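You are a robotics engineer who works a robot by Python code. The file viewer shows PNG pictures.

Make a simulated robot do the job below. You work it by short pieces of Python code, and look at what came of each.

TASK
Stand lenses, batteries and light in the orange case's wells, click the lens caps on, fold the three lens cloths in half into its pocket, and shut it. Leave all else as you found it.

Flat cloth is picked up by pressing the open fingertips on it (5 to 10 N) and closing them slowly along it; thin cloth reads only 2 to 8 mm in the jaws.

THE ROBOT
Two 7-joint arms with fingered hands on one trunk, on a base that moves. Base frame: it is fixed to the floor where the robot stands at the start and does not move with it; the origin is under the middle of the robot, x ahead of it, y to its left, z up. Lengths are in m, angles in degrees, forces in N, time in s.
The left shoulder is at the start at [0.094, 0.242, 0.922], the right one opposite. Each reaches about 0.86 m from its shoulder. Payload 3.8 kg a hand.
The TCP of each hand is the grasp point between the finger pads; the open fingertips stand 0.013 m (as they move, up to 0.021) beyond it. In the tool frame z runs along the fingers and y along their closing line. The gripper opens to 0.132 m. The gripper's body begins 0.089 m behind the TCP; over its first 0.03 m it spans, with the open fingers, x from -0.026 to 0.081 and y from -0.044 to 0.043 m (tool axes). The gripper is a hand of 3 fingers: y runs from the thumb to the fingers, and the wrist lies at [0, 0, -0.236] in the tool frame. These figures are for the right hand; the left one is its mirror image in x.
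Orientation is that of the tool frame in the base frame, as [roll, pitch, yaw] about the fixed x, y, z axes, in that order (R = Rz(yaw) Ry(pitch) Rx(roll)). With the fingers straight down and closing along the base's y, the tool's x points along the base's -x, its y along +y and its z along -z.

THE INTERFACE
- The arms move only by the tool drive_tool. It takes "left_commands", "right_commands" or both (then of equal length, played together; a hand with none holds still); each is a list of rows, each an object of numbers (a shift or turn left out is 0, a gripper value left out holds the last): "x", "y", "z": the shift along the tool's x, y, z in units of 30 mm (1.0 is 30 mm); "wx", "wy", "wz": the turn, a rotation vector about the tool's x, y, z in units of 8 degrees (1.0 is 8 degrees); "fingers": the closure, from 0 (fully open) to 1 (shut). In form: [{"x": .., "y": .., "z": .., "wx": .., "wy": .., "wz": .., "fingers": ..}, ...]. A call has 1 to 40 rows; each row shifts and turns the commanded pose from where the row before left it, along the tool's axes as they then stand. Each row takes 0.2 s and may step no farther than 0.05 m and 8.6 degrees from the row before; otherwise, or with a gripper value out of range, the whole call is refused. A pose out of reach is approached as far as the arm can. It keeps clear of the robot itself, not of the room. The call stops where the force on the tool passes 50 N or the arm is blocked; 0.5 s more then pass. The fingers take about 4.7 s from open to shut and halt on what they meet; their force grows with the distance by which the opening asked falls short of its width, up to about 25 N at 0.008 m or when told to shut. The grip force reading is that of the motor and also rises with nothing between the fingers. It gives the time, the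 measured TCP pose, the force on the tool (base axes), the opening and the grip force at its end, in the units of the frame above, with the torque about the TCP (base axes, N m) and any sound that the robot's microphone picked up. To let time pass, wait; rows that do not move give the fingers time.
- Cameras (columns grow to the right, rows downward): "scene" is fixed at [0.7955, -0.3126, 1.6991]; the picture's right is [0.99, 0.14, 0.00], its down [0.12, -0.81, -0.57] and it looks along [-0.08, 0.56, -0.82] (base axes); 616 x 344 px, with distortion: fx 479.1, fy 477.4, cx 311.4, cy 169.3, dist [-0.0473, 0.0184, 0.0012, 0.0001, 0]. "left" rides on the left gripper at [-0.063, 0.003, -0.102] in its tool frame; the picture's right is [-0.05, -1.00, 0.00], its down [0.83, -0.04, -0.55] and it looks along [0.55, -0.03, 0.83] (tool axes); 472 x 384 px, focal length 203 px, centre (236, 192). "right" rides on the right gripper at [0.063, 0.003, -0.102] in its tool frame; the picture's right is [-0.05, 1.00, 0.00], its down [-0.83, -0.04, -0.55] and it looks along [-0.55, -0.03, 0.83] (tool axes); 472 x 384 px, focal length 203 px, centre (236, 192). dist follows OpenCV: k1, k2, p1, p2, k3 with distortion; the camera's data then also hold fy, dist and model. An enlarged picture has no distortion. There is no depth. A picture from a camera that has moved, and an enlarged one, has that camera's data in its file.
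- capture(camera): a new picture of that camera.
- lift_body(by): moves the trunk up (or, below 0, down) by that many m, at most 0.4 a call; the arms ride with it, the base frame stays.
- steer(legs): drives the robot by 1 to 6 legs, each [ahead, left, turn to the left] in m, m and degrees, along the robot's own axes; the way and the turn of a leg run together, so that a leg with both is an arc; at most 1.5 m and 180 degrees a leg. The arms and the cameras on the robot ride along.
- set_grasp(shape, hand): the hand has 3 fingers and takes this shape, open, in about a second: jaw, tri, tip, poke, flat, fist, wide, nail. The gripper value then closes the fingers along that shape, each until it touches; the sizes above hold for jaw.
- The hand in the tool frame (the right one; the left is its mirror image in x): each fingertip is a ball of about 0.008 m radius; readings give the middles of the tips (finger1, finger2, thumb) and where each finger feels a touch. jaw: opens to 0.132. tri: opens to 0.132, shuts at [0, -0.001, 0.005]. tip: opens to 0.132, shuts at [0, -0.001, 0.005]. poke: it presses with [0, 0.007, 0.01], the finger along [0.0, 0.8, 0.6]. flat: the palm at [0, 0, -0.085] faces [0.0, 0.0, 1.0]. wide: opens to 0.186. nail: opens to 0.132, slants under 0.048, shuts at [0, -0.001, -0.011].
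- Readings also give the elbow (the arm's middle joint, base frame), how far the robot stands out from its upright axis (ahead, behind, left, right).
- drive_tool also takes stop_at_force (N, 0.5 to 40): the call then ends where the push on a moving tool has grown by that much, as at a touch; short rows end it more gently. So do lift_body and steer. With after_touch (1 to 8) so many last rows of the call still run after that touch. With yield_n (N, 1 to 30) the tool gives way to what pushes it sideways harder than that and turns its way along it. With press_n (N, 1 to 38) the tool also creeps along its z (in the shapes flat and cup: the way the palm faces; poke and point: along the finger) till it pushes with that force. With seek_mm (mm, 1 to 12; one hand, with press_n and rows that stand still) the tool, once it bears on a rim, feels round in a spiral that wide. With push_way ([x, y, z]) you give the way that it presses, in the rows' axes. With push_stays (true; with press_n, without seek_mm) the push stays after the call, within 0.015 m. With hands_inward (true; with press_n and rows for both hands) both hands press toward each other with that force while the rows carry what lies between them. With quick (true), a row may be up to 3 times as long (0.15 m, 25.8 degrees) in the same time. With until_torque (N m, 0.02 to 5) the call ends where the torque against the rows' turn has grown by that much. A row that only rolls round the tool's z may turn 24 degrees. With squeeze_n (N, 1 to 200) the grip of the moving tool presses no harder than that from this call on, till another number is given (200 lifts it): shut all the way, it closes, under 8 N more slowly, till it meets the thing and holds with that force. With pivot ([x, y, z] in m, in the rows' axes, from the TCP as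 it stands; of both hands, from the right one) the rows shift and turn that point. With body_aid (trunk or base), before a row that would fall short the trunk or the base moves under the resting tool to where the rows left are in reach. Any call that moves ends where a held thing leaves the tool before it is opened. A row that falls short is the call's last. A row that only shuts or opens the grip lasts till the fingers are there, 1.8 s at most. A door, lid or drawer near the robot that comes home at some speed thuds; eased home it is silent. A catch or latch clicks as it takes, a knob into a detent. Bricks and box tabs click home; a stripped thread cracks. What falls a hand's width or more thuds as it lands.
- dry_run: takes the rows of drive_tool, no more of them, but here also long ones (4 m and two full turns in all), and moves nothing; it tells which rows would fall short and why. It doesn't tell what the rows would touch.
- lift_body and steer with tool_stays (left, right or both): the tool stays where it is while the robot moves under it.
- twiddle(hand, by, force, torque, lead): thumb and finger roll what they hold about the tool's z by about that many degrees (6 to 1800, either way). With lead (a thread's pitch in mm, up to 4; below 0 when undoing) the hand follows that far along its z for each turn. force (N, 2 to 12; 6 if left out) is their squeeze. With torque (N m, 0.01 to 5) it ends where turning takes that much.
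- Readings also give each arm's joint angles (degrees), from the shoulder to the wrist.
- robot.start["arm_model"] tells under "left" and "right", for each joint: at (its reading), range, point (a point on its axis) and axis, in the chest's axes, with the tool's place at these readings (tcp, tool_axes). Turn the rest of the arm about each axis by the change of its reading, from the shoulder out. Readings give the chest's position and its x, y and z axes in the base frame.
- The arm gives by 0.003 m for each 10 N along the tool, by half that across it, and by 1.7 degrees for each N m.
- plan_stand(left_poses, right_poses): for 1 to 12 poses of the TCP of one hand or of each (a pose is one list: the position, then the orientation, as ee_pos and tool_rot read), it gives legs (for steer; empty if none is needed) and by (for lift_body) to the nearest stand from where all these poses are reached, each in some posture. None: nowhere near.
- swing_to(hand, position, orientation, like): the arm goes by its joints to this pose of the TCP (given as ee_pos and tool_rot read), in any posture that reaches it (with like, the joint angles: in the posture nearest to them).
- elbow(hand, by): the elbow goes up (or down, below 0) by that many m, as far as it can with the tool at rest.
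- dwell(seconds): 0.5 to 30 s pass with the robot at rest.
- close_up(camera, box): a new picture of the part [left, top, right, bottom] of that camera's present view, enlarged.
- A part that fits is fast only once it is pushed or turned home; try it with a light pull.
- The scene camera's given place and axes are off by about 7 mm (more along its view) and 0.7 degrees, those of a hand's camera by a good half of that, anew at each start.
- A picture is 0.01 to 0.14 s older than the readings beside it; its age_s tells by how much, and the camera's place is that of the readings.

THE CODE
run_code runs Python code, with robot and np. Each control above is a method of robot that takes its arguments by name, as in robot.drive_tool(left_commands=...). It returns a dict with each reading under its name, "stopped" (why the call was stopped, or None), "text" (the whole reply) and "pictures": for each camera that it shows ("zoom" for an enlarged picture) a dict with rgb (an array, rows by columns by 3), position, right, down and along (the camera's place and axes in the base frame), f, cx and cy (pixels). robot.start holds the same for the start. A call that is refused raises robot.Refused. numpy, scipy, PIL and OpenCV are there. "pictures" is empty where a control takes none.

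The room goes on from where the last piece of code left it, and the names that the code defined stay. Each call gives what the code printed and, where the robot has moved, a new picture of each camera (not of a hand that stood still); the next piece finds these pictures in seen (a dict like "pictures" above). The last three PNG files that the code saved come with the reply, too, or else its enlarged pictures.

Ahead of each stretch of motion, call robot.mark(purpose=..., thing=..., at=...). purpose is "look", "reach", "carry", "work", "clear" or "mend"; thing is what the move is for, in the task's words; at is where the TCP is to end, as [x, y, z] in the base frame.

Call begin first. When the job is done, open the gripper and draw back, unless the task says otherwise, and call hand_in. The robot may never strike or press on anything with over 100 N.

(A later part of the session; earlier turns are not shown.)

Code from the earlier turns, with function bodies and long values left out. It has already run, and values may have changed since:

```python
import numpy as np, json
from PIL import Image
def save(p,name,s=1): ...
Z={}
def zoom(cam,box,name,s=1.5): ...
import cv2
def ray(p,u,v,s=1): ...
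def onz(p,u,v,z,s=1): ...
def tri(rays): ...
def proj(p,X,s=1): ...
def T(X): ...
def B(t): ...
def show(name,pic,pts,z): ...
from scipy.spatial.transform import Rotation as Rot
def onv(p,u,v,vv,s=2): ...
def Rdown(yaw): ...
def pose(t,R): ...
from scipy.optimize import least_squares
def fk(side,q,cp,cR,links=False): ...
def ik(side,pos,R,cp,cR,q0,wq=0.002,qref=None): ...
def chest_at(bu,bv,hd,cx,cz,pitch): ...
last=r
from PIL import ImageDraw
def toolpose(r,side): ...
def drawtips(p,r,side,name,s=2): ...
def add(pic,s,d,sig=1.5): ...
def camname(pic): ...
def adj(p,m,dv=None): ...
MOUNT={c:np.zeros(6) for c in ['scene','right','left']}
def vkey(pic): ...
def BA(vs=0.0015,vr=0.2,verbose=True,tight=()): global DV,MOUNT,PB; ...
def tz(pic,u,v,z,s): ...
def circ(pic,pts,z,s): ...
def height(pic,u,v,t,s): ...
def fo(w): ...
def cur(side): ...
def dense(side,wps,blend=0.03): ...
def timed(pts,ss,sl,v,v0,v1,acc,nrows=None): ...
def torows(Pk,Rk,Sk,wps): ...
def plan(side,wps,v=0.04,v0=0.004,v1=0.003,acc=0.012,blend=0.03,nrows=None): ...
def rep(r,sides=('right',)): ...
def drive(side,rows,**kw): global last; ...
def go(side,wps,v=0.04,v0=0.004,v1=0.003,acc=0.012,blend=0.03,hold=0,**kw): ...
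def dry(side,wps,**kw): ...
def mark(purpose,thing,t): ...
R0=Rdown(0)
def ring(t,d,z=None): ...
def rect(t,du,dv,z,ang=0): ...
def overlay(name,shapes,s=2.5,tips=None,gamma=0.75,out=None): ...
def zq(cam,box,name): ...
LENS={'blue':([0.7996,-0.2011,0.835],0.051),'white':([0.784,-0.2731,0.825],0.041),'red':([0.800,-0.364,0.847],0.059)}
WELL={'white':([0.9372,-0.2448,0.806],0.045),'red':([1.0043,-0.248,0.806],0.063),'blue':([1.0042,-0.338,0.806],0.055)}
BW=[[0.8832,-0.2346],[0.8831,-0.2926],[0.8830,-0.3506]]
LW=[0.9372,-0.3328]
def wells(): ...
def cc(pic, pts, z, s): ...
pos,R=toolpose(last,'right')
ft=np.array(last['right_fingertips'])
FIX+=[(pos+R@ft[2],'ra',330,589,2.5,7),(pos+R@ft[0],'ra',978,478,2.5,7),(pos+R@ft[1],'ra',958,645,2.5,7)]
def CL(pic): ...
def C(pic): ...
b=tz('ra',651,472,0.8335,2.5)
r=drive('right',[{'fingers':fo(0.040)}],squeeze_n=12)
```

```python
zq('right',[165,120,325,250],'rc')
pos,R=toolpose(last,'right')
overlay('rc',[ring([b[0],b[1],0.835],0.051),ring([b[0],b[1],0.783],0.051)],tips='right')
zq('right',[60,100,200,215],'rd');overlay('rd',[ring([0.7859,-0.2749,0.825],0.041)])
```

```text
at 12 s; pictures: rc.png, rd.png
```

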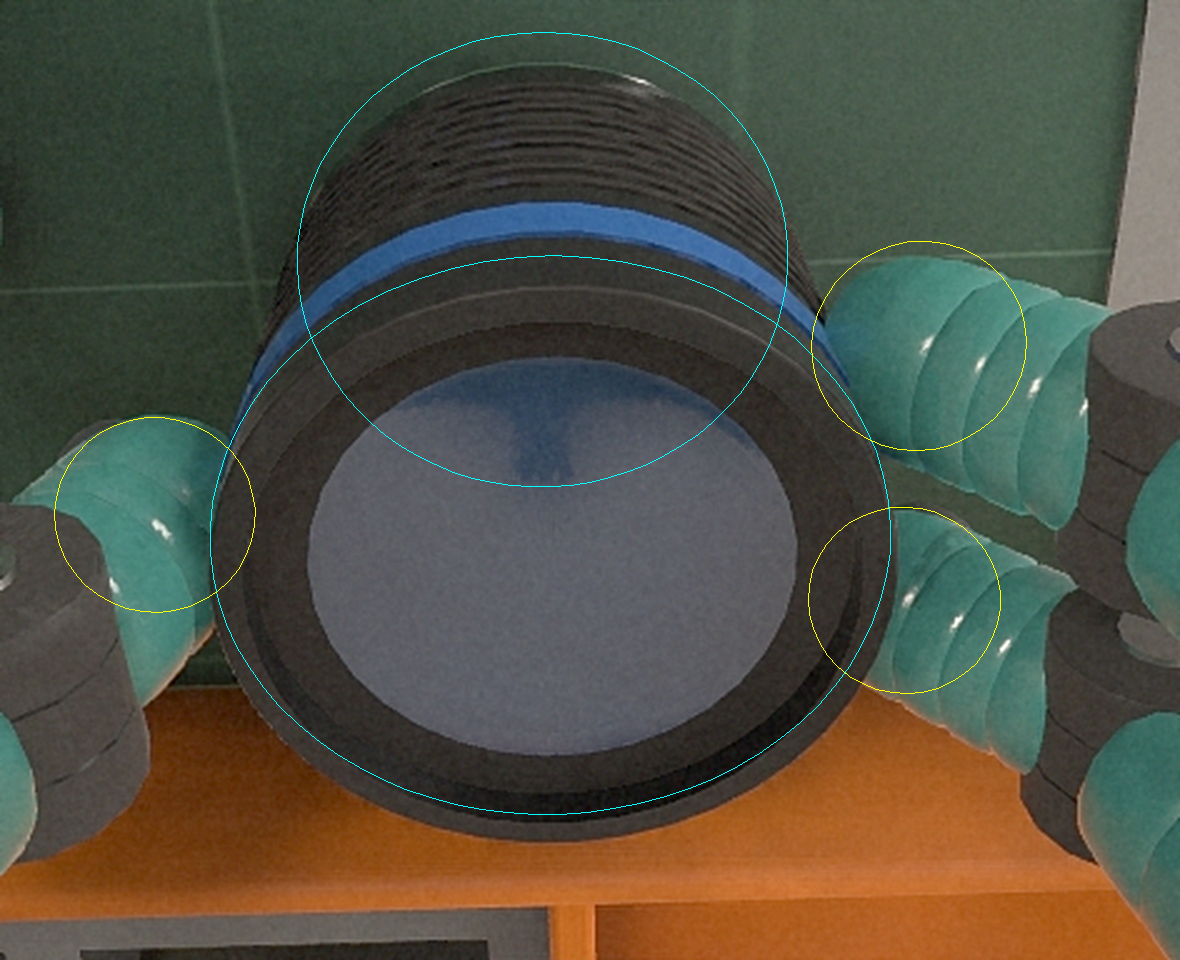

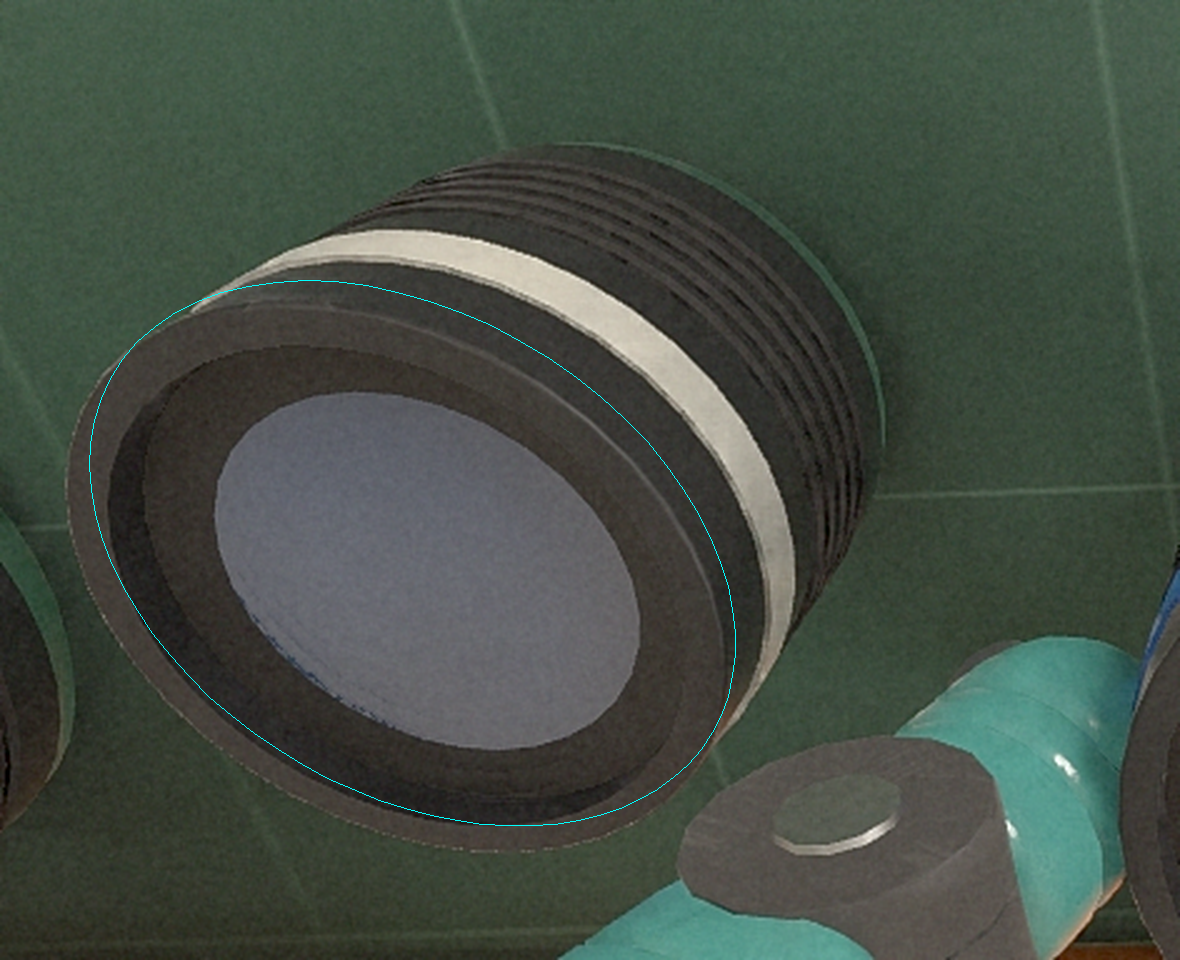

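```python
for z in (0.825,0.8265,0.828):
    print(z,circ('rd',[(67,480),(285,304),(724,660),(520,851)],z,2.5),circ('ra',[(27,345),(135,243),(312,410),(205,501)],z,2.5))
for z in (0.8235,0.825):
    print('glass',z,circ('rd',[(215,515),(365,392),(640,625),(497,750)],z,2.5),circ('ra',[(82,355),(150,287),(267,390),(200,457)],z,2.5))
for z in (0.835,0.8365,0.838):
    print(z,circ('rc',[(211,570),(555,286),(899,560),(555,841)],z,2.5),circ('ra',[(479,480),(652,318),(826,475),(652,629)],z,2.5))
for z in (0.783,0.785):
    print('foot',z,circ('rc',[(425,92),(545,66),(665,90),(760,178),(330,180)],z,2.5))
print('inner',circ('rc',[(243,570),(555,321),(864,560),(555,822)],0.8365,2.5))
print('grid',tz('rc',243,287,0.783,2.5),tz('ra',497,356,0.783,2.5),tz('rc',243,287,0.785,2.5),tz('ra',497,356,0.785,2.5))
```

```text
0.825 (array([ 0.7877, -0.2768]), np.float64(0.04195411711701582)) (array([ 0.7868, -0.275 ]), np.float64(0.04154612744107536))
0.8265 (array([ 0.7869, -0.2756]), np.float64(0.04133638738690221)) (array([ 0.7863, -0.2742]), np.float64(0.04111810226323655))
0.828 (array([ 0.7862, -0.2745]), np.float64(0.04071865765680986)) (array([ 0.7857, -0.2735]), np.float64(0.04069007708535757))
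glass 0.8235 (array([ 0.7868, -0.2754]), np.float64(0.027508301302449304)) (array([ 0.7865, -0.275 ]), np.float64(0.02739804023141124))
glass 0.825 (array([ 0.7861, -0.2744]), np.float64(0.027109147946459137)) (array([ 0.786 , -0.2742]), np.float64(0.027118652791509348))
0.835 (array([ 0.804 , -0.2022]), np.float64(0.05212016693329632)) (array([ 0.8033, -0.2023]), np.float64(0.052405123056356064))
0.8365 (array([ 0.8029, -0.2022]), np.float64(0.05126922482393455)) (array([ 0.8026, -0.2023]), np.float64(0.05182540763546558))
0.838 (array([ 0.8018, -0.2022]), np.float64(0.05041828271458289)) (array([ 0.8018, -0.2023]), np.float64(0.05124569221454442))
foot 0.783 (array([ 0.8048, -0.2024]), np.float64(0.05200685145633825))
foot 0.785 (array([ 0.8039, -0.2024]), np.float64(0.051283906188569026))
inner (array([ 0.803 , -0.2023]), np.float64(0.046441113034675664))
grid [ 0.8006 -0.2338  0.783 ] [ 0.7999 -0.2319  0.783 ] [ 0.7997 -0.2333  0.785 ] [ 0.7992 -0.2316  0.785 ]
at 12 s; pictures: none, as the robot has not moved
```

```python
WELL={'white':([0.9400,-0.2467,0.8075],0.045),'red':([1.0068,-0.2502,0.8075],0.063),'blue':([1.0066,-0.3403,0.8075],0.055)}
BW=[[0.8857,-0.2364],[0.8855,-0.2945],[0.8853,-0.3526]];LW=[0.9397,-0.335]
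def wells(o=(0,0,0)):
    o=np.array(o,float)
    return [ring(np.array(w[0])+o,w[1]) for w in WELL.values()]+[rect(np.array(b)+o[:2],0.0205,0.0487,0.8075+o[2]) for b in BW]+[rect(np.array(LW)+o[:2],0.031,0.063,0.8075+o[2])]
mark('carry','blue lens',[1.006,-0.341,0.834])
go('right',[([0.8019,-0.2032,0.895],R0),([1.005,-0.341,0.895],),([1.005,-0.341,0.862],)],v=0.035,blend=0.028)
zq('right',[150,60,400,260],'re');overlay('re',wells(),tips='right')
```

```text
right t 15.5 T [ 1.0053 -0.341   0.8623] yaw 0.1 z [-0.     0.003 -1.   ] F [ 0.3  0.2 -1.5] w 0.0444 g 11.5 q [102.2, 43.0, -86.5, 46.0, 100.6, -80.3, -66.1]
  stopped: None {'right_touch': [[0.01, 0.0248, 0.0044], [-0.008, 0.0266, 0.0042], [-0.0017, -0.0239, 0.0033]], "right joints allow a turn about the tool's z of": [240.0, -100.0]}
at 15 s; pictures: scene, right, re.png
```

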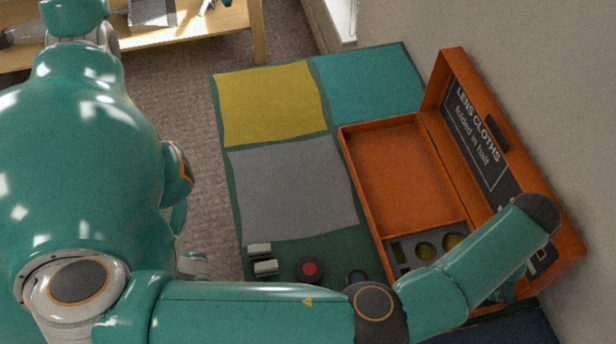

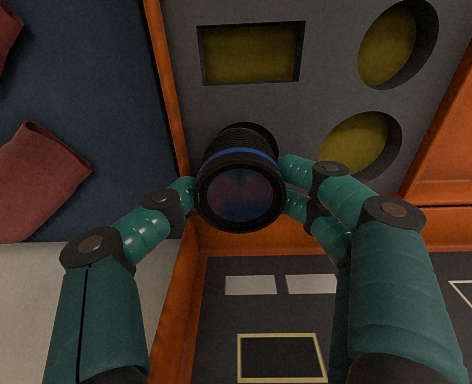

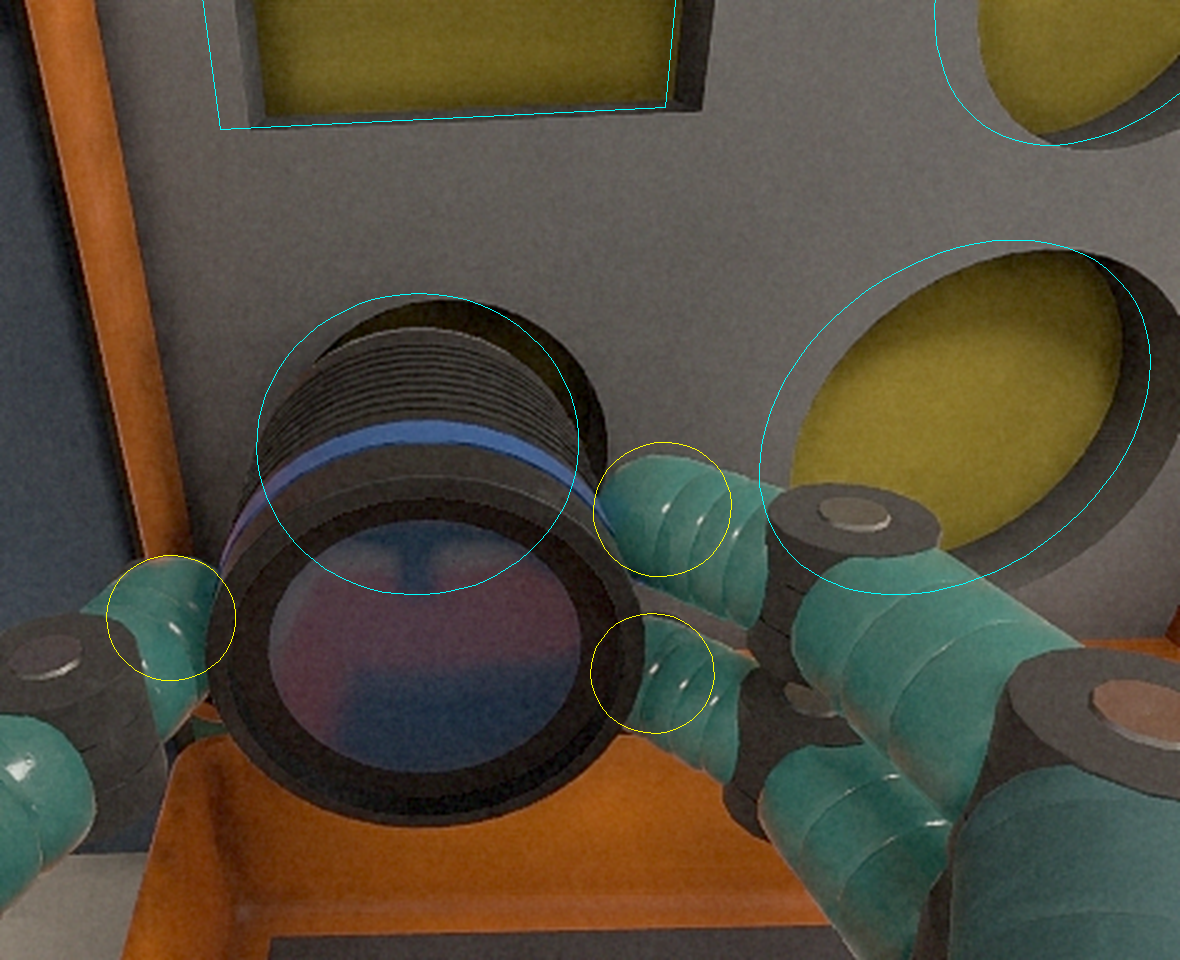

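```python
from scipy.ndimage import gaussian_filter,map_coordinates
def snap(name,shapefn,x0,free,rng=(14,6,3),skip=None,sig=1.2,pol=None,verbose=True):
    """fit parameters of shapefn(x)->list of 3D polylines to picture edges"""
    p=C(name);rgb=Z[name]['rgb'].astype(float)
    im=np.stack([gaussian_filter(np.log(rgb[...,c]+8),sig) for c in range(3)],-1)
    teal=cv2.dilate(((rgb[...,1]>rgb[...,0]*1.35+6)&(rgb[...,2]>rgb[...,0]*1.2+4)&(rgb[...,2]>rgb[...,1]*0.78)).astype(np.uint8),np.ones((5,5),np.uint8))
    def samp(x):
        Pp=[];N=[]
        for sh in shapefn(x):
            if len(sh)<10:
                q=np.concatenate([sh[i]+np.linspace(0.1,0.9,14)[:,None]*(sh[i+1]-sh[i]) for i in range(len(sh)-1)])
                tg=np.concatenate([np.tile(sh[i+1]-sh[i],(14,1)) for i in range(len(sh)-1)])
            else: q=sh;tg=np.gradient(sh,axis=0)
            a=proj(p,q);t=proj(p,q+tg*1e-3)-a;t/=np.linalg.norm(t,axis=1)[:,None]
            Pp.append(a);N.append(np.c_[t[:,1],-t[:,0]])
        return np.concatenate(Pp),np.concatenate(N)
    x=np.array(x0,float);H,Wd=rgb.shape[:2]
    for rg in rng:
        a,n=samp(x);ks=np.arange(-rg,rg+.01,0.25)
        pts=a[:,None,:]+ks[None,:,None]*n[:,None,:]
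        prof=np.stack([map_coordinates(im[...,c],[pts[...,1]-.5,pts[...,0]-.5],order=1,mode='nearest') for c in range(3)],-1)
        gr=np.gradient(prof,axis=1)*4
        g=np.linalg.norm(gr,axis=2) if pol is None else np.maximum(pol*gr.sum(2)/1.7,0)
        j=g.argmax(1);st=g.max(1);tgt=a+ks[j][:,None]*n
        ok=(st>0.04)&(j>0)&(j<len(ks)-1)&(tgt[:,0]>2)&(tgt[:,0]<Wd-2)&(tgt[:,1]>2)&(tgt[:,1]<H-2)
        ti=np.clip(tgt.astype(int),0,[Wd-1,H-1]);ok&=teal[ti[:,1],ti[:,0]]==0
        if skip is not None: ok&=~skip(tgt)
        def f(y):
            xx=x.copy();xx[free]=y;return ((samp(xx)[0]-tgt)*n).sum(1)[ok]
        r=least_squares(f,x[free],loss='cauchy',f_scale=max(0.6,rg/8),x_scale=0.001);x[free]=r.x
    if verbose: print(name,'fit',x,'n',ok.sum(),'inl',(abs(r.fun)<1).sum(),'med',round(float(np.median(abs(r.fun))),2))
    return x
zq('right',[175,0,450,205],'rf')
def wshape(x):
    sh=wells(x[:3])
    if len(x)>3:
        c=B([0.97+x[0],-0.30+x[1],0]);Rz=Rot.from_euler('z',x[3]*1000,degrees=True).as_matrix();sh=[(s-c)@Rz.T+c for s in sh]
    return sh
o=snap('rf',wshape,[0.001,0.005,0,0],[0,1,2,3],rng=(8,4,2.5))
overlay('rf',wshape(o))
for z in (0.8375,): print(circ('re',[(207,655),(425,475),(645,645),(425,827)],z+0.8623-0.829,2.5),cur('right')[0])
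```

```text
rf fit [ 0.0005  0.0045  0.0032 -0.0001] n 220 inl 199 med 0.27
(array([ 1.0057, -0.3403]), np.float64(0.050094583437562464)) [ 1.0053 -0.341   0.8623]
at 15 s; pictures: rf.png
```

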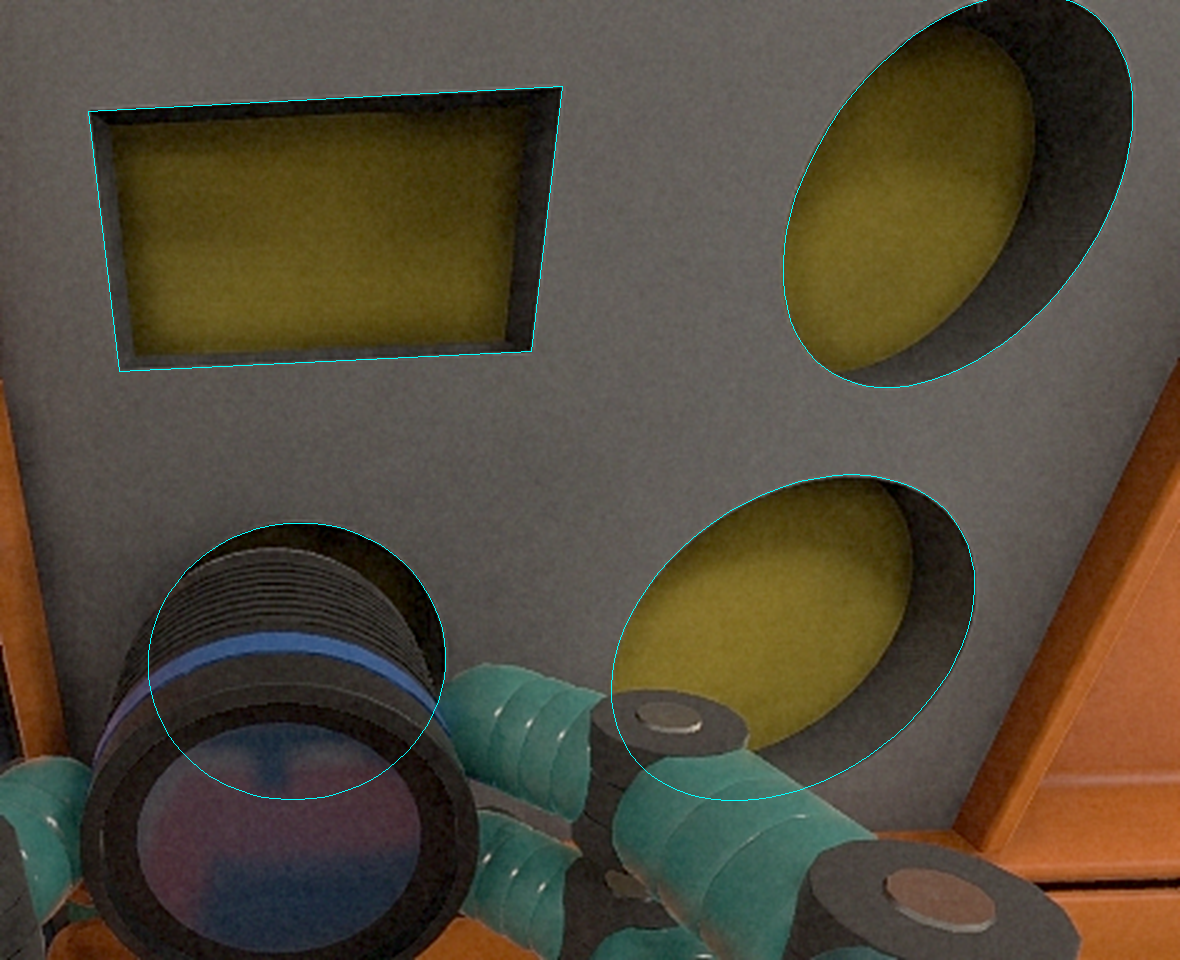

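```python
def footfit(pic,pts,z,d,c0,s=2.5):
    X=np.array([tz(pic,u,v,z,s)[:2] for u,v in pts])
    return least_squares(lambda c:np.linalg.norm(X-c,axis=1)-d/2,c0[:2]).x
tp=cur('right')[0]
ff=footfit('rf',[(190,572),(230,553),(278,547),(325,555),(360,578)],tp[2]-0.0435,0.051,tp);print(ff-tp[:2])
off=np.array([0.0008,0.0008])
tg=np.array(WELL['blue'][0][:2])+o[:2]-off
go('right',[([tg[0],tg[1],0.858],R0),([tg[0],tg[1],0.833],)],v=0.006,v0=0.003,v1=0.002,blend=0.002,stop_at_force=4)
```

```text
[0.0012 0.0002]
right t 17.4 T [ 1.006  -0.3364  0.8367] yaw 0.1 z [-0.002 -0.005 -1.   ] F [ 0.4  0.1 -0.3] w 0.0444 g 12.4 q [100.1, 40.5, -86.2, 43.5, 99.4, -78.7, -66.5]
  stopped: stopped in row 6 (right hand): the force on the tool changed by as much as was asked; the commanded pose now lies on the row's line, as far along as the tool got {'right_touch': [[0.0103, 0.0249, 0.0051], [-0.0091, 0.0263, 0.005], [-0.0004, -0.0243, 0.0038]], "right joints allow a turn about the tool's z of": [240.0, -100.0], 'stopped in row 6 (right hand)': "the force on the tool changed by as much as was asked; the commanded pose now lies on the row's line, as far along as the tool got"}
at 17 s; pictures: scene, right
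```

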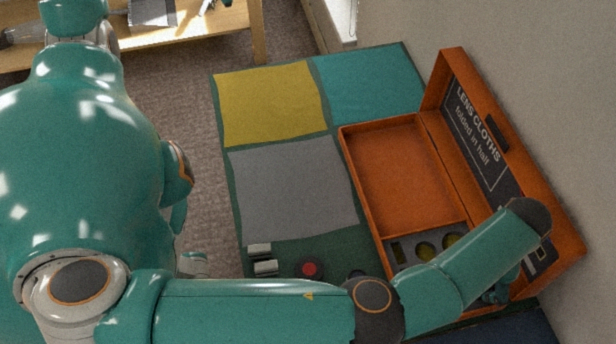

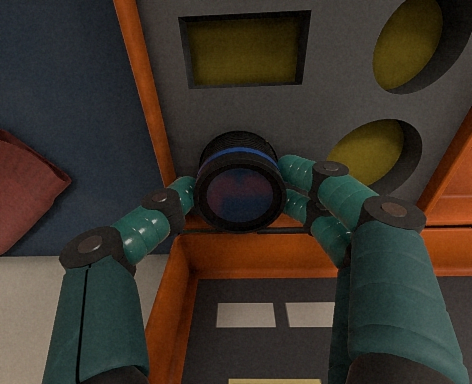

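```python
POFF={'M':o.copy()}
mark('clear','blue lens',[1.006,-0.3364,0.885])
drive('right',[{'fingers':fo(0.059)}])
mark('reach','red lens',[0.802,-0.365,0.84])
go('right',[([1.006,-0.3364,0.89],R0,fo(0.059)),([0.802,-0.365,0.89],R0,fo(0.070)),([0.802,-0.365,0.872],R0)],v=0.04,blend=0.025)
zq('right',[150,85,340,240],'rg')
x=snap('rg',lambda x:[ring([x[0],x[1],x[2]],x[3])],[0.802,-0.364,0.849,0.059],[0,1],rng=(10,5,3));
overlay('rg',[ring(x[:3],x[3])],tips='right')
```

```text
right t 18.6 T [ 1.006  -0.3365  0.8366] yaw 0.1 z [-0.002 -0.005 -1.   ] F [ 0.1 -0.   0. ] w 0.0586 g 0.1 q [100.1, 40.5, -86.3, 43.4, 99.4, -78.7, -66.5]
  stopped: None {'left_mean force': [-0.11, 0.04, -0.13], 'right_mean force': [0.13, 0.03, 0.12], "right joints allow a turn about the tool's z of": [240.0, -100.0]}
right t 21.1 T [ 0.8025 -0.3638  0.872 ] yaw -0.1 z [-0.002  0.003 -1.   ] F [-0.1 -0.4  0.2] w 0.0694 g 0.0 q [99.5, 77.3, -86.8, 113.2, 93.4, -73.8, -32.7]
  stopped: None {"right joints allow a turn about the tool's z of": [200.0, -140.0]}
rg fit [ 0.8002 -0.3648  0.849   0.059 ] n 57 inl 30 med 0.94
at 21 s; pictures: scene, right, rg.png
```

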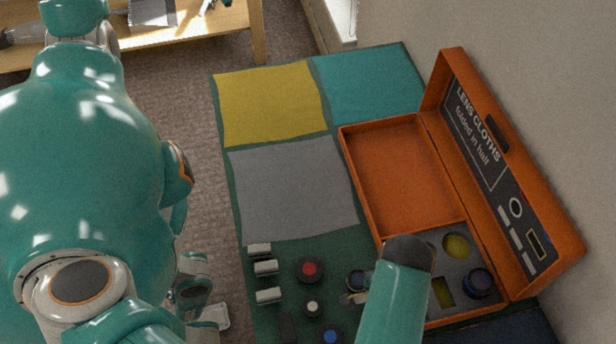

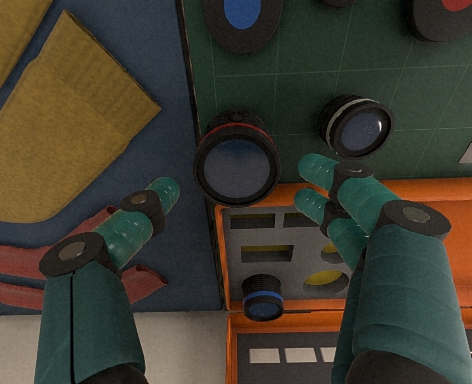

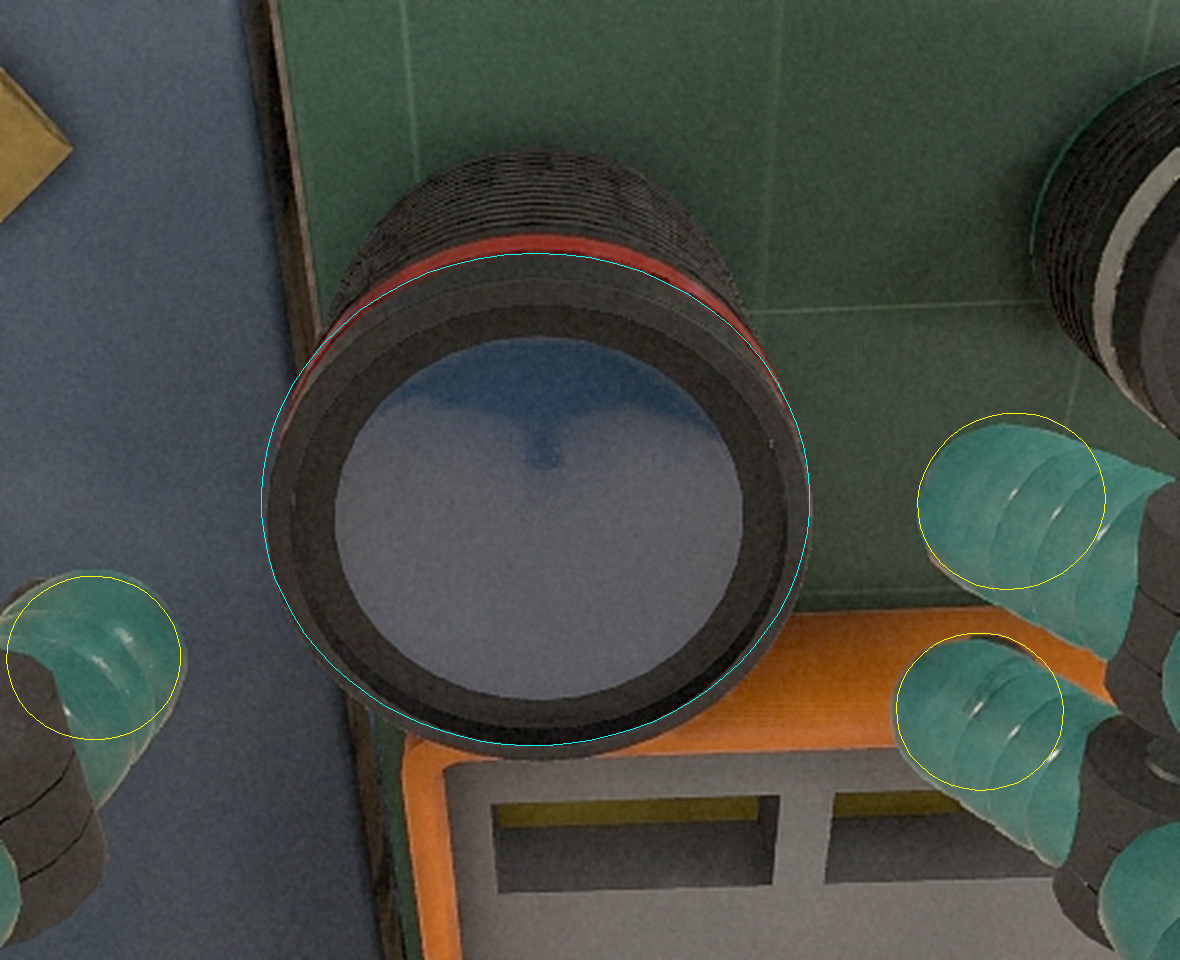

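```python
c1,d1=circ('rg',[(335,520),(540,337),(743,518),(540,700)],0.8465,2.5);c2,d2=circ('rg',[(264,515),(540,280),(813,515),(540,761)],0.849,2.5);print(c1,d1,c2,d2)
c=(c1+c2)/2
go('right',[([c[0]-0.0005,c[1]-0.0008,0.839],R0)],v=0.012,v1=0.003)
r=drive('right',[{'fingers':fo(0.046)}],squeeze_n=14)
zg=cur('right')[0][2]
assert len(r.get('right_touch',[]))==3
tp=cur('right')[0]
mark('carry','red lens',[1.0065,-0.2475,0.846])
go('right',[([tp[0],tp[1],0.905],R0),([0.93,-0.27,0.905],),([1.006,-0.2475,0.905],),([1.006,-0.2475,0.872],)],v=0.035,blend=0.028)
zq('right',[50,0,330,235],'rh')
def wsub(idx):
    return lambda x:[s for i,s in enumerate(wshape(x)) if i in idx]
o=snap('rh',wsub([0,1,6]),[0.0005,0.003,0.003,0],[0,1,2,3],rng=(8,4,2.5));overlay('rh',wshape(o))
```

```text
[ 0.8022 -0.3645] 0.04499343746231553 [ 0.8026 -0.3646] 0.05922411092834541
right t 22.3 T [ 0.8012 -0.3659  0.8389] yaw -0.1 z [-0.002  0.002 -1.   ] F [ 0.1 -0.2  0.1] w 0.0694 g 0.0 q [95.9, 75.7, -87.9, 112.3, 89.9, -70.8, -32.2]
  stopped: None {"right joints allow a turn about the tool's z of": [200.0, -140.0]}
right t 23.7 T [ 0.8012 -0.366   0.8387] yaw -0.1 z [-0.002  0.003 -1.   ] F [-0.1 -0.4  0.3] w 0.0526 g 14.2 q [95.9, 75.8, -87.9, 112.4, 89.9, -70.7, -32.2]
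  stopped: None {'left_mean force': [-0.24, -0.11, -0.09], 'right_mean force': [0.21, -0.11, 0.2], 'right_touch': [[0.0092, 0.0297, 0.0051], [-0.0096, 0.0302, 0.0055], [-0.0014, -0.0288, 0.0044]], "right joints allow a turn about the tool's z of": [200.0, -140.0]}
right t 26.5 T [ 1.0058 -0.2468  0.8717] yaw 0.1 z [ 0.005 -0.007 -1.   ] F [-0.1 -0.1 -2. ] w 0.0523 g 14.0 q [104.5, 32.0, -83.0, 41.2, 96.7, -83.1, -59.0]
  stopped: None {'right_touch': [[0.0094, 0.0298, 0.0042], [-0.0099, 0.0302, 0.0052], [-0.0011, -0.0284, 0.004]], "right joints allow a turn about the tool's z of": [230.0, -110.0]}
rh fit [-0.0008  0.0047 -0.0001 -0.0001] n 179 inl 143 med 0.25
at 27 s; pictures: scene, right, rh.png
```

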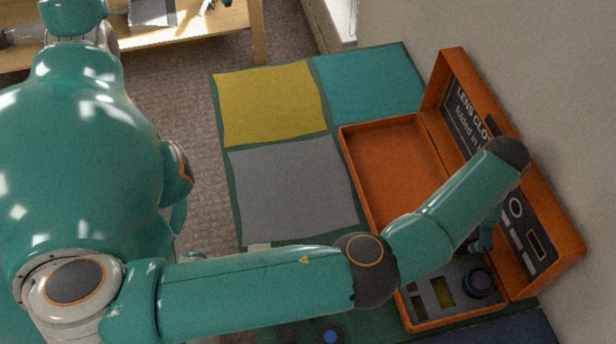

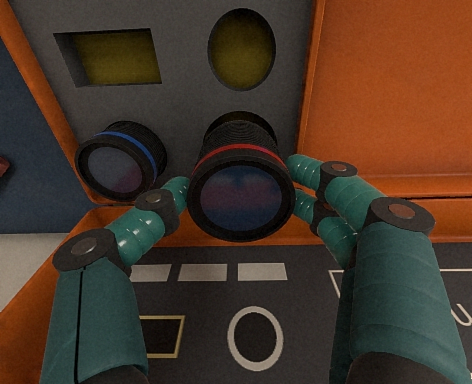

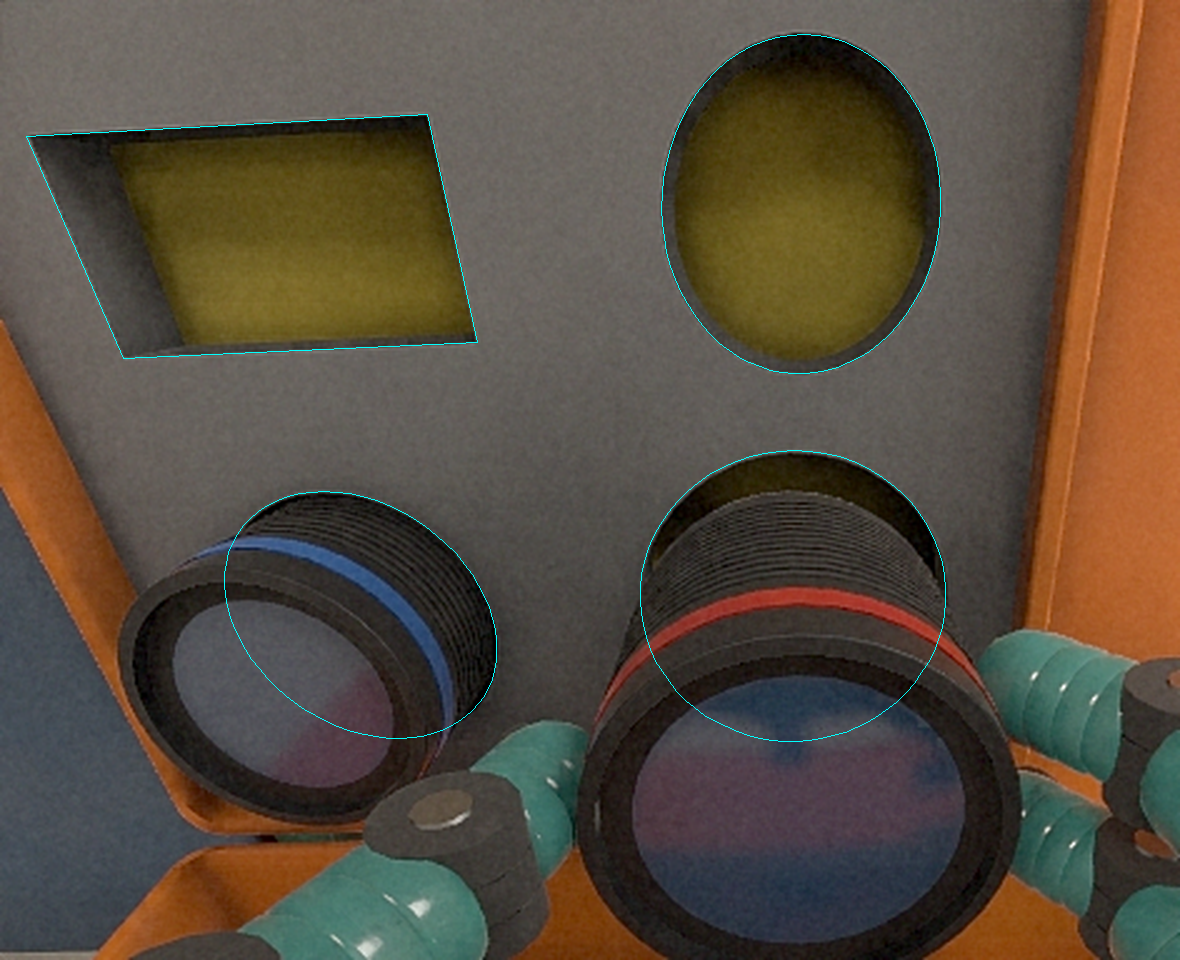

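```python
POFF['L']=o.copy()
tp=cur('right')[0]
ff=footfit('rh',[(680,545),(730,507),(793,491),(860,506),(910,545)],tp[2]-0.0532,0.059,tp);print(ff-tp[:2],ff)
off=0.5*(ff-tp[:2])+0.5*np.array([0.001,0.0005])
tg=np.array(WELL['red'][0][:2])+o[:2]-off;print(tg)
r=go('right',[([tg[0],tg[1],0.867],R0),([tg[0],tg[1],0.839],)],v=0.006,v0=0.003,v1=0.002,blend=0.002,stop_at_force=4)
```

```text
[0.0031 0.0012] [ 1.0089 -0.2455]
[ 1.0039 -0.2464]
right t 28.5 T [ 1.0043 -0.247   0.8462] yaw 0.1 z [-0.     0.003 -1.   ] F [-0.1 -0.1 -0.5] w 0.0523 g 14.2 q [102.8, 31.2, -84.7, 40.3, 98.0, -80.4, -59.8]
  stopped: stopped in row 6 (right hand): the force on the tool changed by as much as was asked; the commanded pose now lies on the row's line, as far along as the tool got {'right_touch': [[0.0092, 0.0302, 0.0054], [-0.0097, 0.0292, 0.0054], [-0.0006, -0.0288, 0.0036]], "right joints allow a turn about the tool's z of": [230.0, -110.0], 'stopped in row 6 (right hand)': "the force on the tool changed by as much as was asked; the commanded pose now lies on the row's line, as far along as the tool got"}
at 29 s; pictures: scene, right
```

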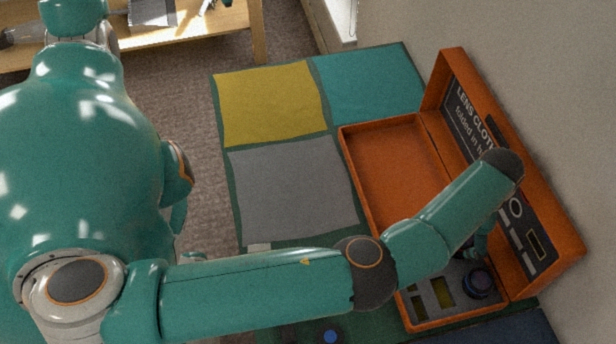

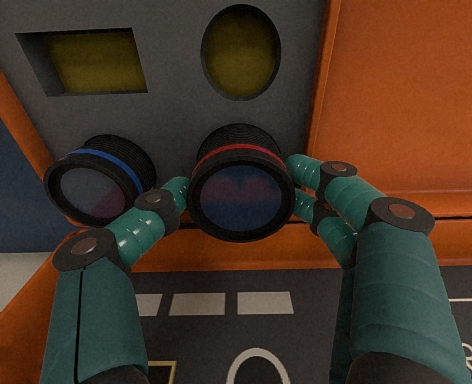

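```python
tp=cur('right')[0]
mark('clear','red lens',[tp[0],tp[1],0.89])
drive('right',[{'fingers':fo(0.065)}])
mark('reach','white lens',[0.786,-0.275,0.824])
go('right',[([tp[0],tp[1],0.895],R0,fo(0.065)),([0.786,-0.275,0.885],R0,fo(0.052)),([0.786,-0.275,0.855],R0)],v=0.04,blend=0.025)
zq('right',[160,85,320,220],'ri')
GL={'white':0.0272,'blue':0.037,'red':0.045}
x=snap('ri',lambda x:[ring([x[0],x[1],x[2]],x[3])],[0.786,-0.2745,0.825,GL['white']],[0,1],rng=(14,5,3));
overlay('ri',[ring(x[:3],x[3]),ring(x[:3]+[0,0,0.0025],0.041)],tips='right')
```

```text
right t 29.5 T [ 1.0042 -0.2471  0.8465] yaw 0.0 z [-0.     0.002 -1.   ] F [ 0.1 -0.   0.1] w 0.0646 g 0.1 q [102.8, 31.1, -84.7, 40.2, 98.0, -80.4, -59.8]
  stopped: None {'left_mean force': [-0.01, -0.1, -0.13], 'right_mean force': [-0.13, -0.09, -0.04], "right joints allow a turn about the tool's z of": [230.0, -110.0]}
right t 31.9 T [ 0.7857 -0.2745  0.8546] yaw -0.1 z [-0.002  0.003 -1.   ] F [0.4 0.2 0. ] w 0.0521 g 0.1 q [101.0, 64.5, -87.5, 115.0, 89.7, -74.0, -17.4]
  stopped: None {"right joints allow a turn about the tool's z of": [190.0, -150.0]}
ri fit [ 0.7859 -0.2747  0.825   0.0272] n 72 inl 72 med 0.28
at 32 s; pictures: scene, right, ri.png
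```

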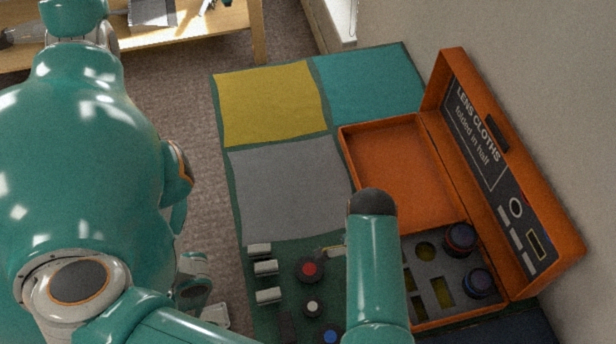

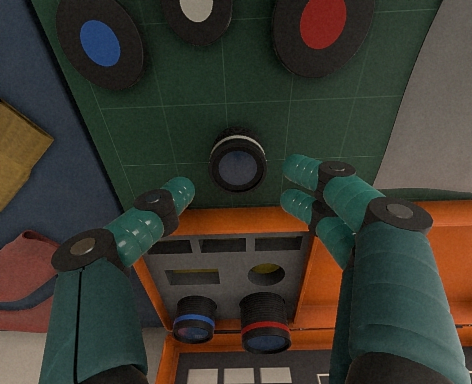

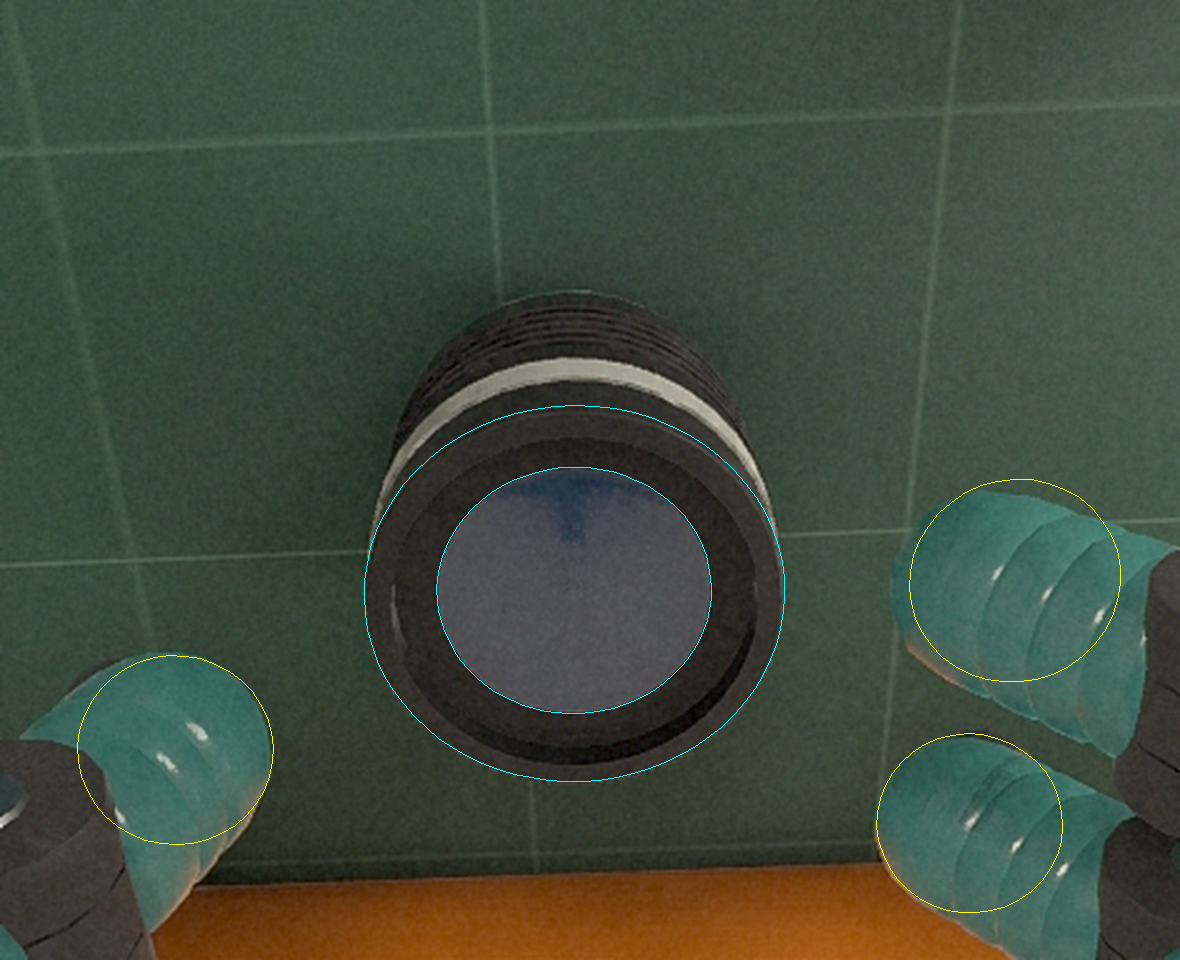

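```python
go('right',[([x[0]-0.0003,x[1]-0.0006,0.824],R0)],v=0.012,v1=0.003)
r=drive('right',[{'fingers':fo(0.028)}],squeeze_n=12)
assert len(r.get('right_touch',[]))==3
tp=cur('right')[0];zg=tp[2]
mark('carry','white lens',[0.939,-0.2445,0.83])
go('right',[([tp[0],tp[1],0.885],R0),([0.9385,-0.2445,0.885],),([0.9385,-0.2445,0.857],)],v=0.035,blend=0.025)
zq('right',[60,0,330,230],'rj')
o=snap('rj',wsub([0,3,4,6]),[0.0,0.003,0.001,0],[0,1,2,3],rng=(8,4,2.5));overlay('rj',wshape(o))
```

```text
right t 33.1 T [ 0.7857 -0.2752  0.8241] yaw -0.1 z [-0.002  0.002 -1.   ] F [ 0.  -0.2 -0.1] w 0.0521 g 0.0 q [97.8, 62.8, -88.7, 113.8, 86.1, -71.7, -17.0]
  stopped: None {"right joints allow a turn about the tool's z of": [190.0, -150.0]}
right t 34.2 T [ 0.7856 -0.2751  0.8238] yaw -0.1 z [-0.002  0.002 -1.   ] F [-0.3  0.1  0.1] w 0.0372 g 12.3 q [97.8, 62.8, -88.7, 113.8, 86.0, -71.6, -17.0]
  stopped: None {'left_mean force': [-0.18, -0.22, -0.15], 'right_mean force': [-0.05, -0.12, 0.1], 'right_touch': [[0.0097, 0.0191, 0.0045], [-0.0087, 0.0222, 0.0039], [0.0001, -0.0197, 0.0027]], "right joints allow a turn about the tool's z of": [190.0, -150.0]}
right t 36.5 T [ 0.9385 -0.2446  0.857 ] yaw -0.0 z [ 0.003 -0.003 -1.   ] F [ 0.1  0.4 -0.4] w 0.037 g 11.8 q [102.2, 44.7, -84.6, 71.8, 94.9, -78.8, -41.4]
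  stopped: None {'right_touch': [[0.0088, 0.0184, 0.0048], [-0.0091, 0.0205, 0.0045], [-0.0002, -0.0203, 0.0023]], "right joints allow a turn about the tool's z of": [210.0, -130.0]}
rj fit [-0.0006  0.0023  0.0001 -0.0002] n 229 inl 189 med 0.5
at 37 s; pictures: scene, right, rj.png
```

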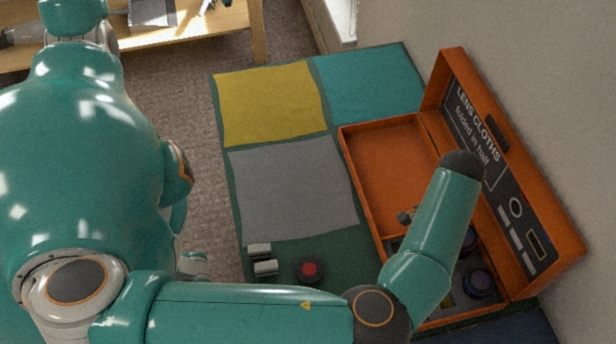

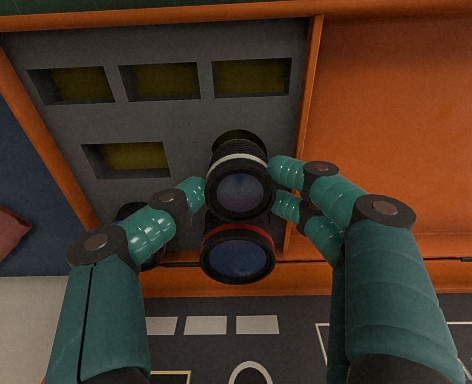

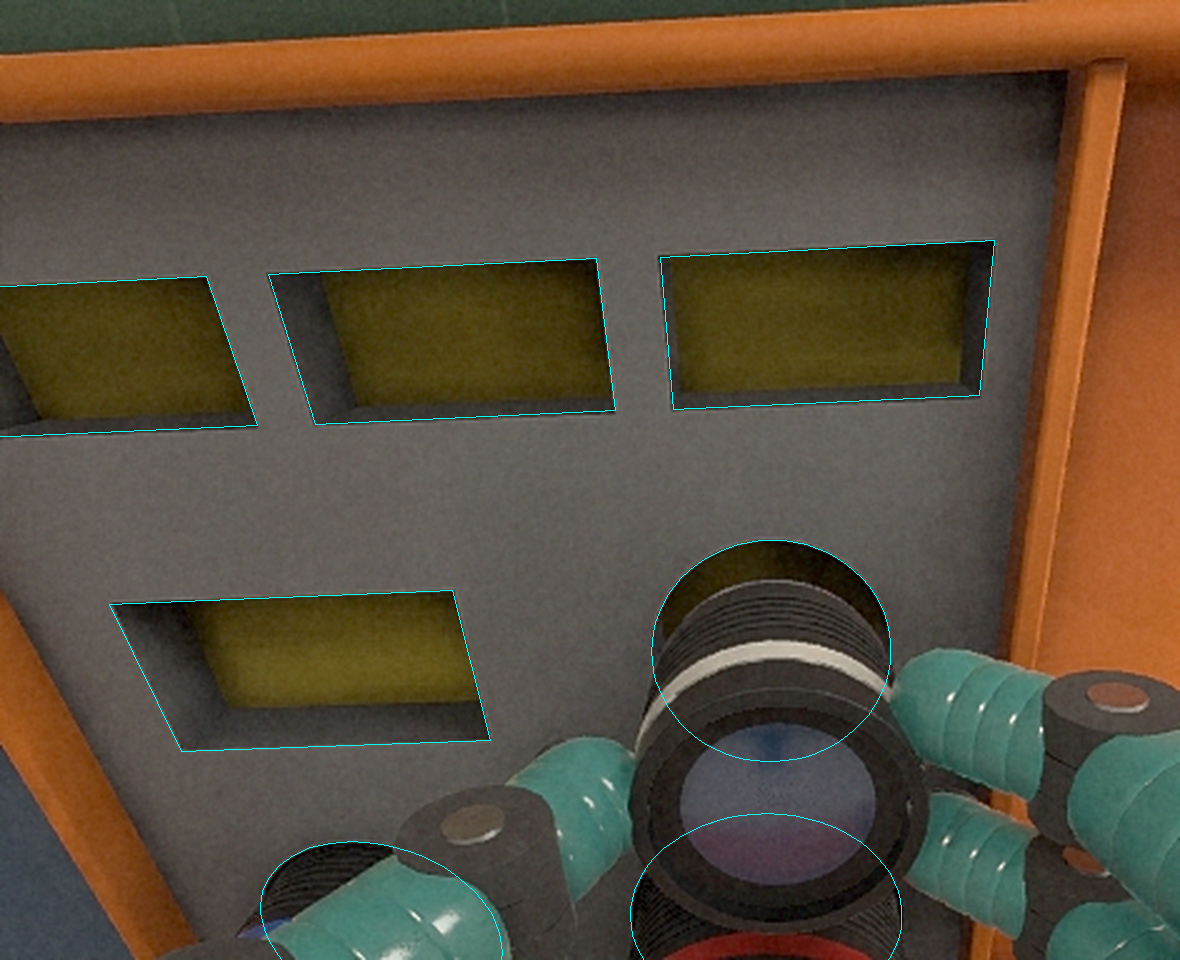

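```python
POFF['S']=o.copy()
tp=cur('right')[0]
ff=footfit('rj',[(680,622),(720,592),(773,580),(830,594),(865,622)],tp[2]-(zg-0.7855),0.041,tp);print(ff-tp[:2],ff)
off=0.6*(ff-tp[:2])+0.4*np.array([0.0005,0.001])
tg=np.array(WELL['white'][0][:2])+o[:2]-off;print(tg)
print('wall foot',tz('rj',1000,75,0.8076,2.5),tz('rj',300,111,0.8076,2.5),'wall outer',tz('rj',1000,3,0.819,2.5),'divider',tz('rj',1035,350,0.8076,2.5),tz('rj',1066,350,0.817,2.5),tz('rj',1086,350,0.817,2.5))
r=go('right',[([tg[0],tg[1],0.852],R0),([tg[0],tg[1],0.825],)],v=0.006,v0=0.003,v1=0.002,blend=0.002,stop_at_force=4)
```

```text
[0.0023 0.0003] [ 0.9408 -0.2443]
[ 0.9378 -0.245 ]
wall foot [ 0.8568 -0.2106  0.8076] [ 0.8562 -0.305   0.8076] wall outer [ 0.8514 -0.2138  0.819 ] divider [ 0.8897 -0.2016  0.8076] [ 0.8888 -0.1997  0.817 ] [ 0.8889 -0.1969  0.817 ]
right t 38.6 T [ 0.9381 -0.2449  0.8299] yaw 0.0 z [-0.003  0.    -1.   ] F [0.  0.  0.3] w 0.037 g 12.0 q [100.3, 43.3, -86.2, 70.0, 94.6, -76.2, -42.2]
  stopped: stopped in row 6 (right hand): the force on the tool changed by as much as was asked; the commanded pose now lies on the row's line, as far along as the tool got {'right_touch': [[0.009, 0.019, 0.0053], [-0.0092, 0.0198, 0.0043], [0.0004, -0.0191, 0.0027]], "right joints allow a turn about the tool's z of": [210.0, -130.0], 'stopped in row 6 (right hand)': "the force on the tool changed by as much as was asked; the commanded pose now lies on the row's line, as far along as the tool got"}
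at 39 s; pictures: scene, right
```

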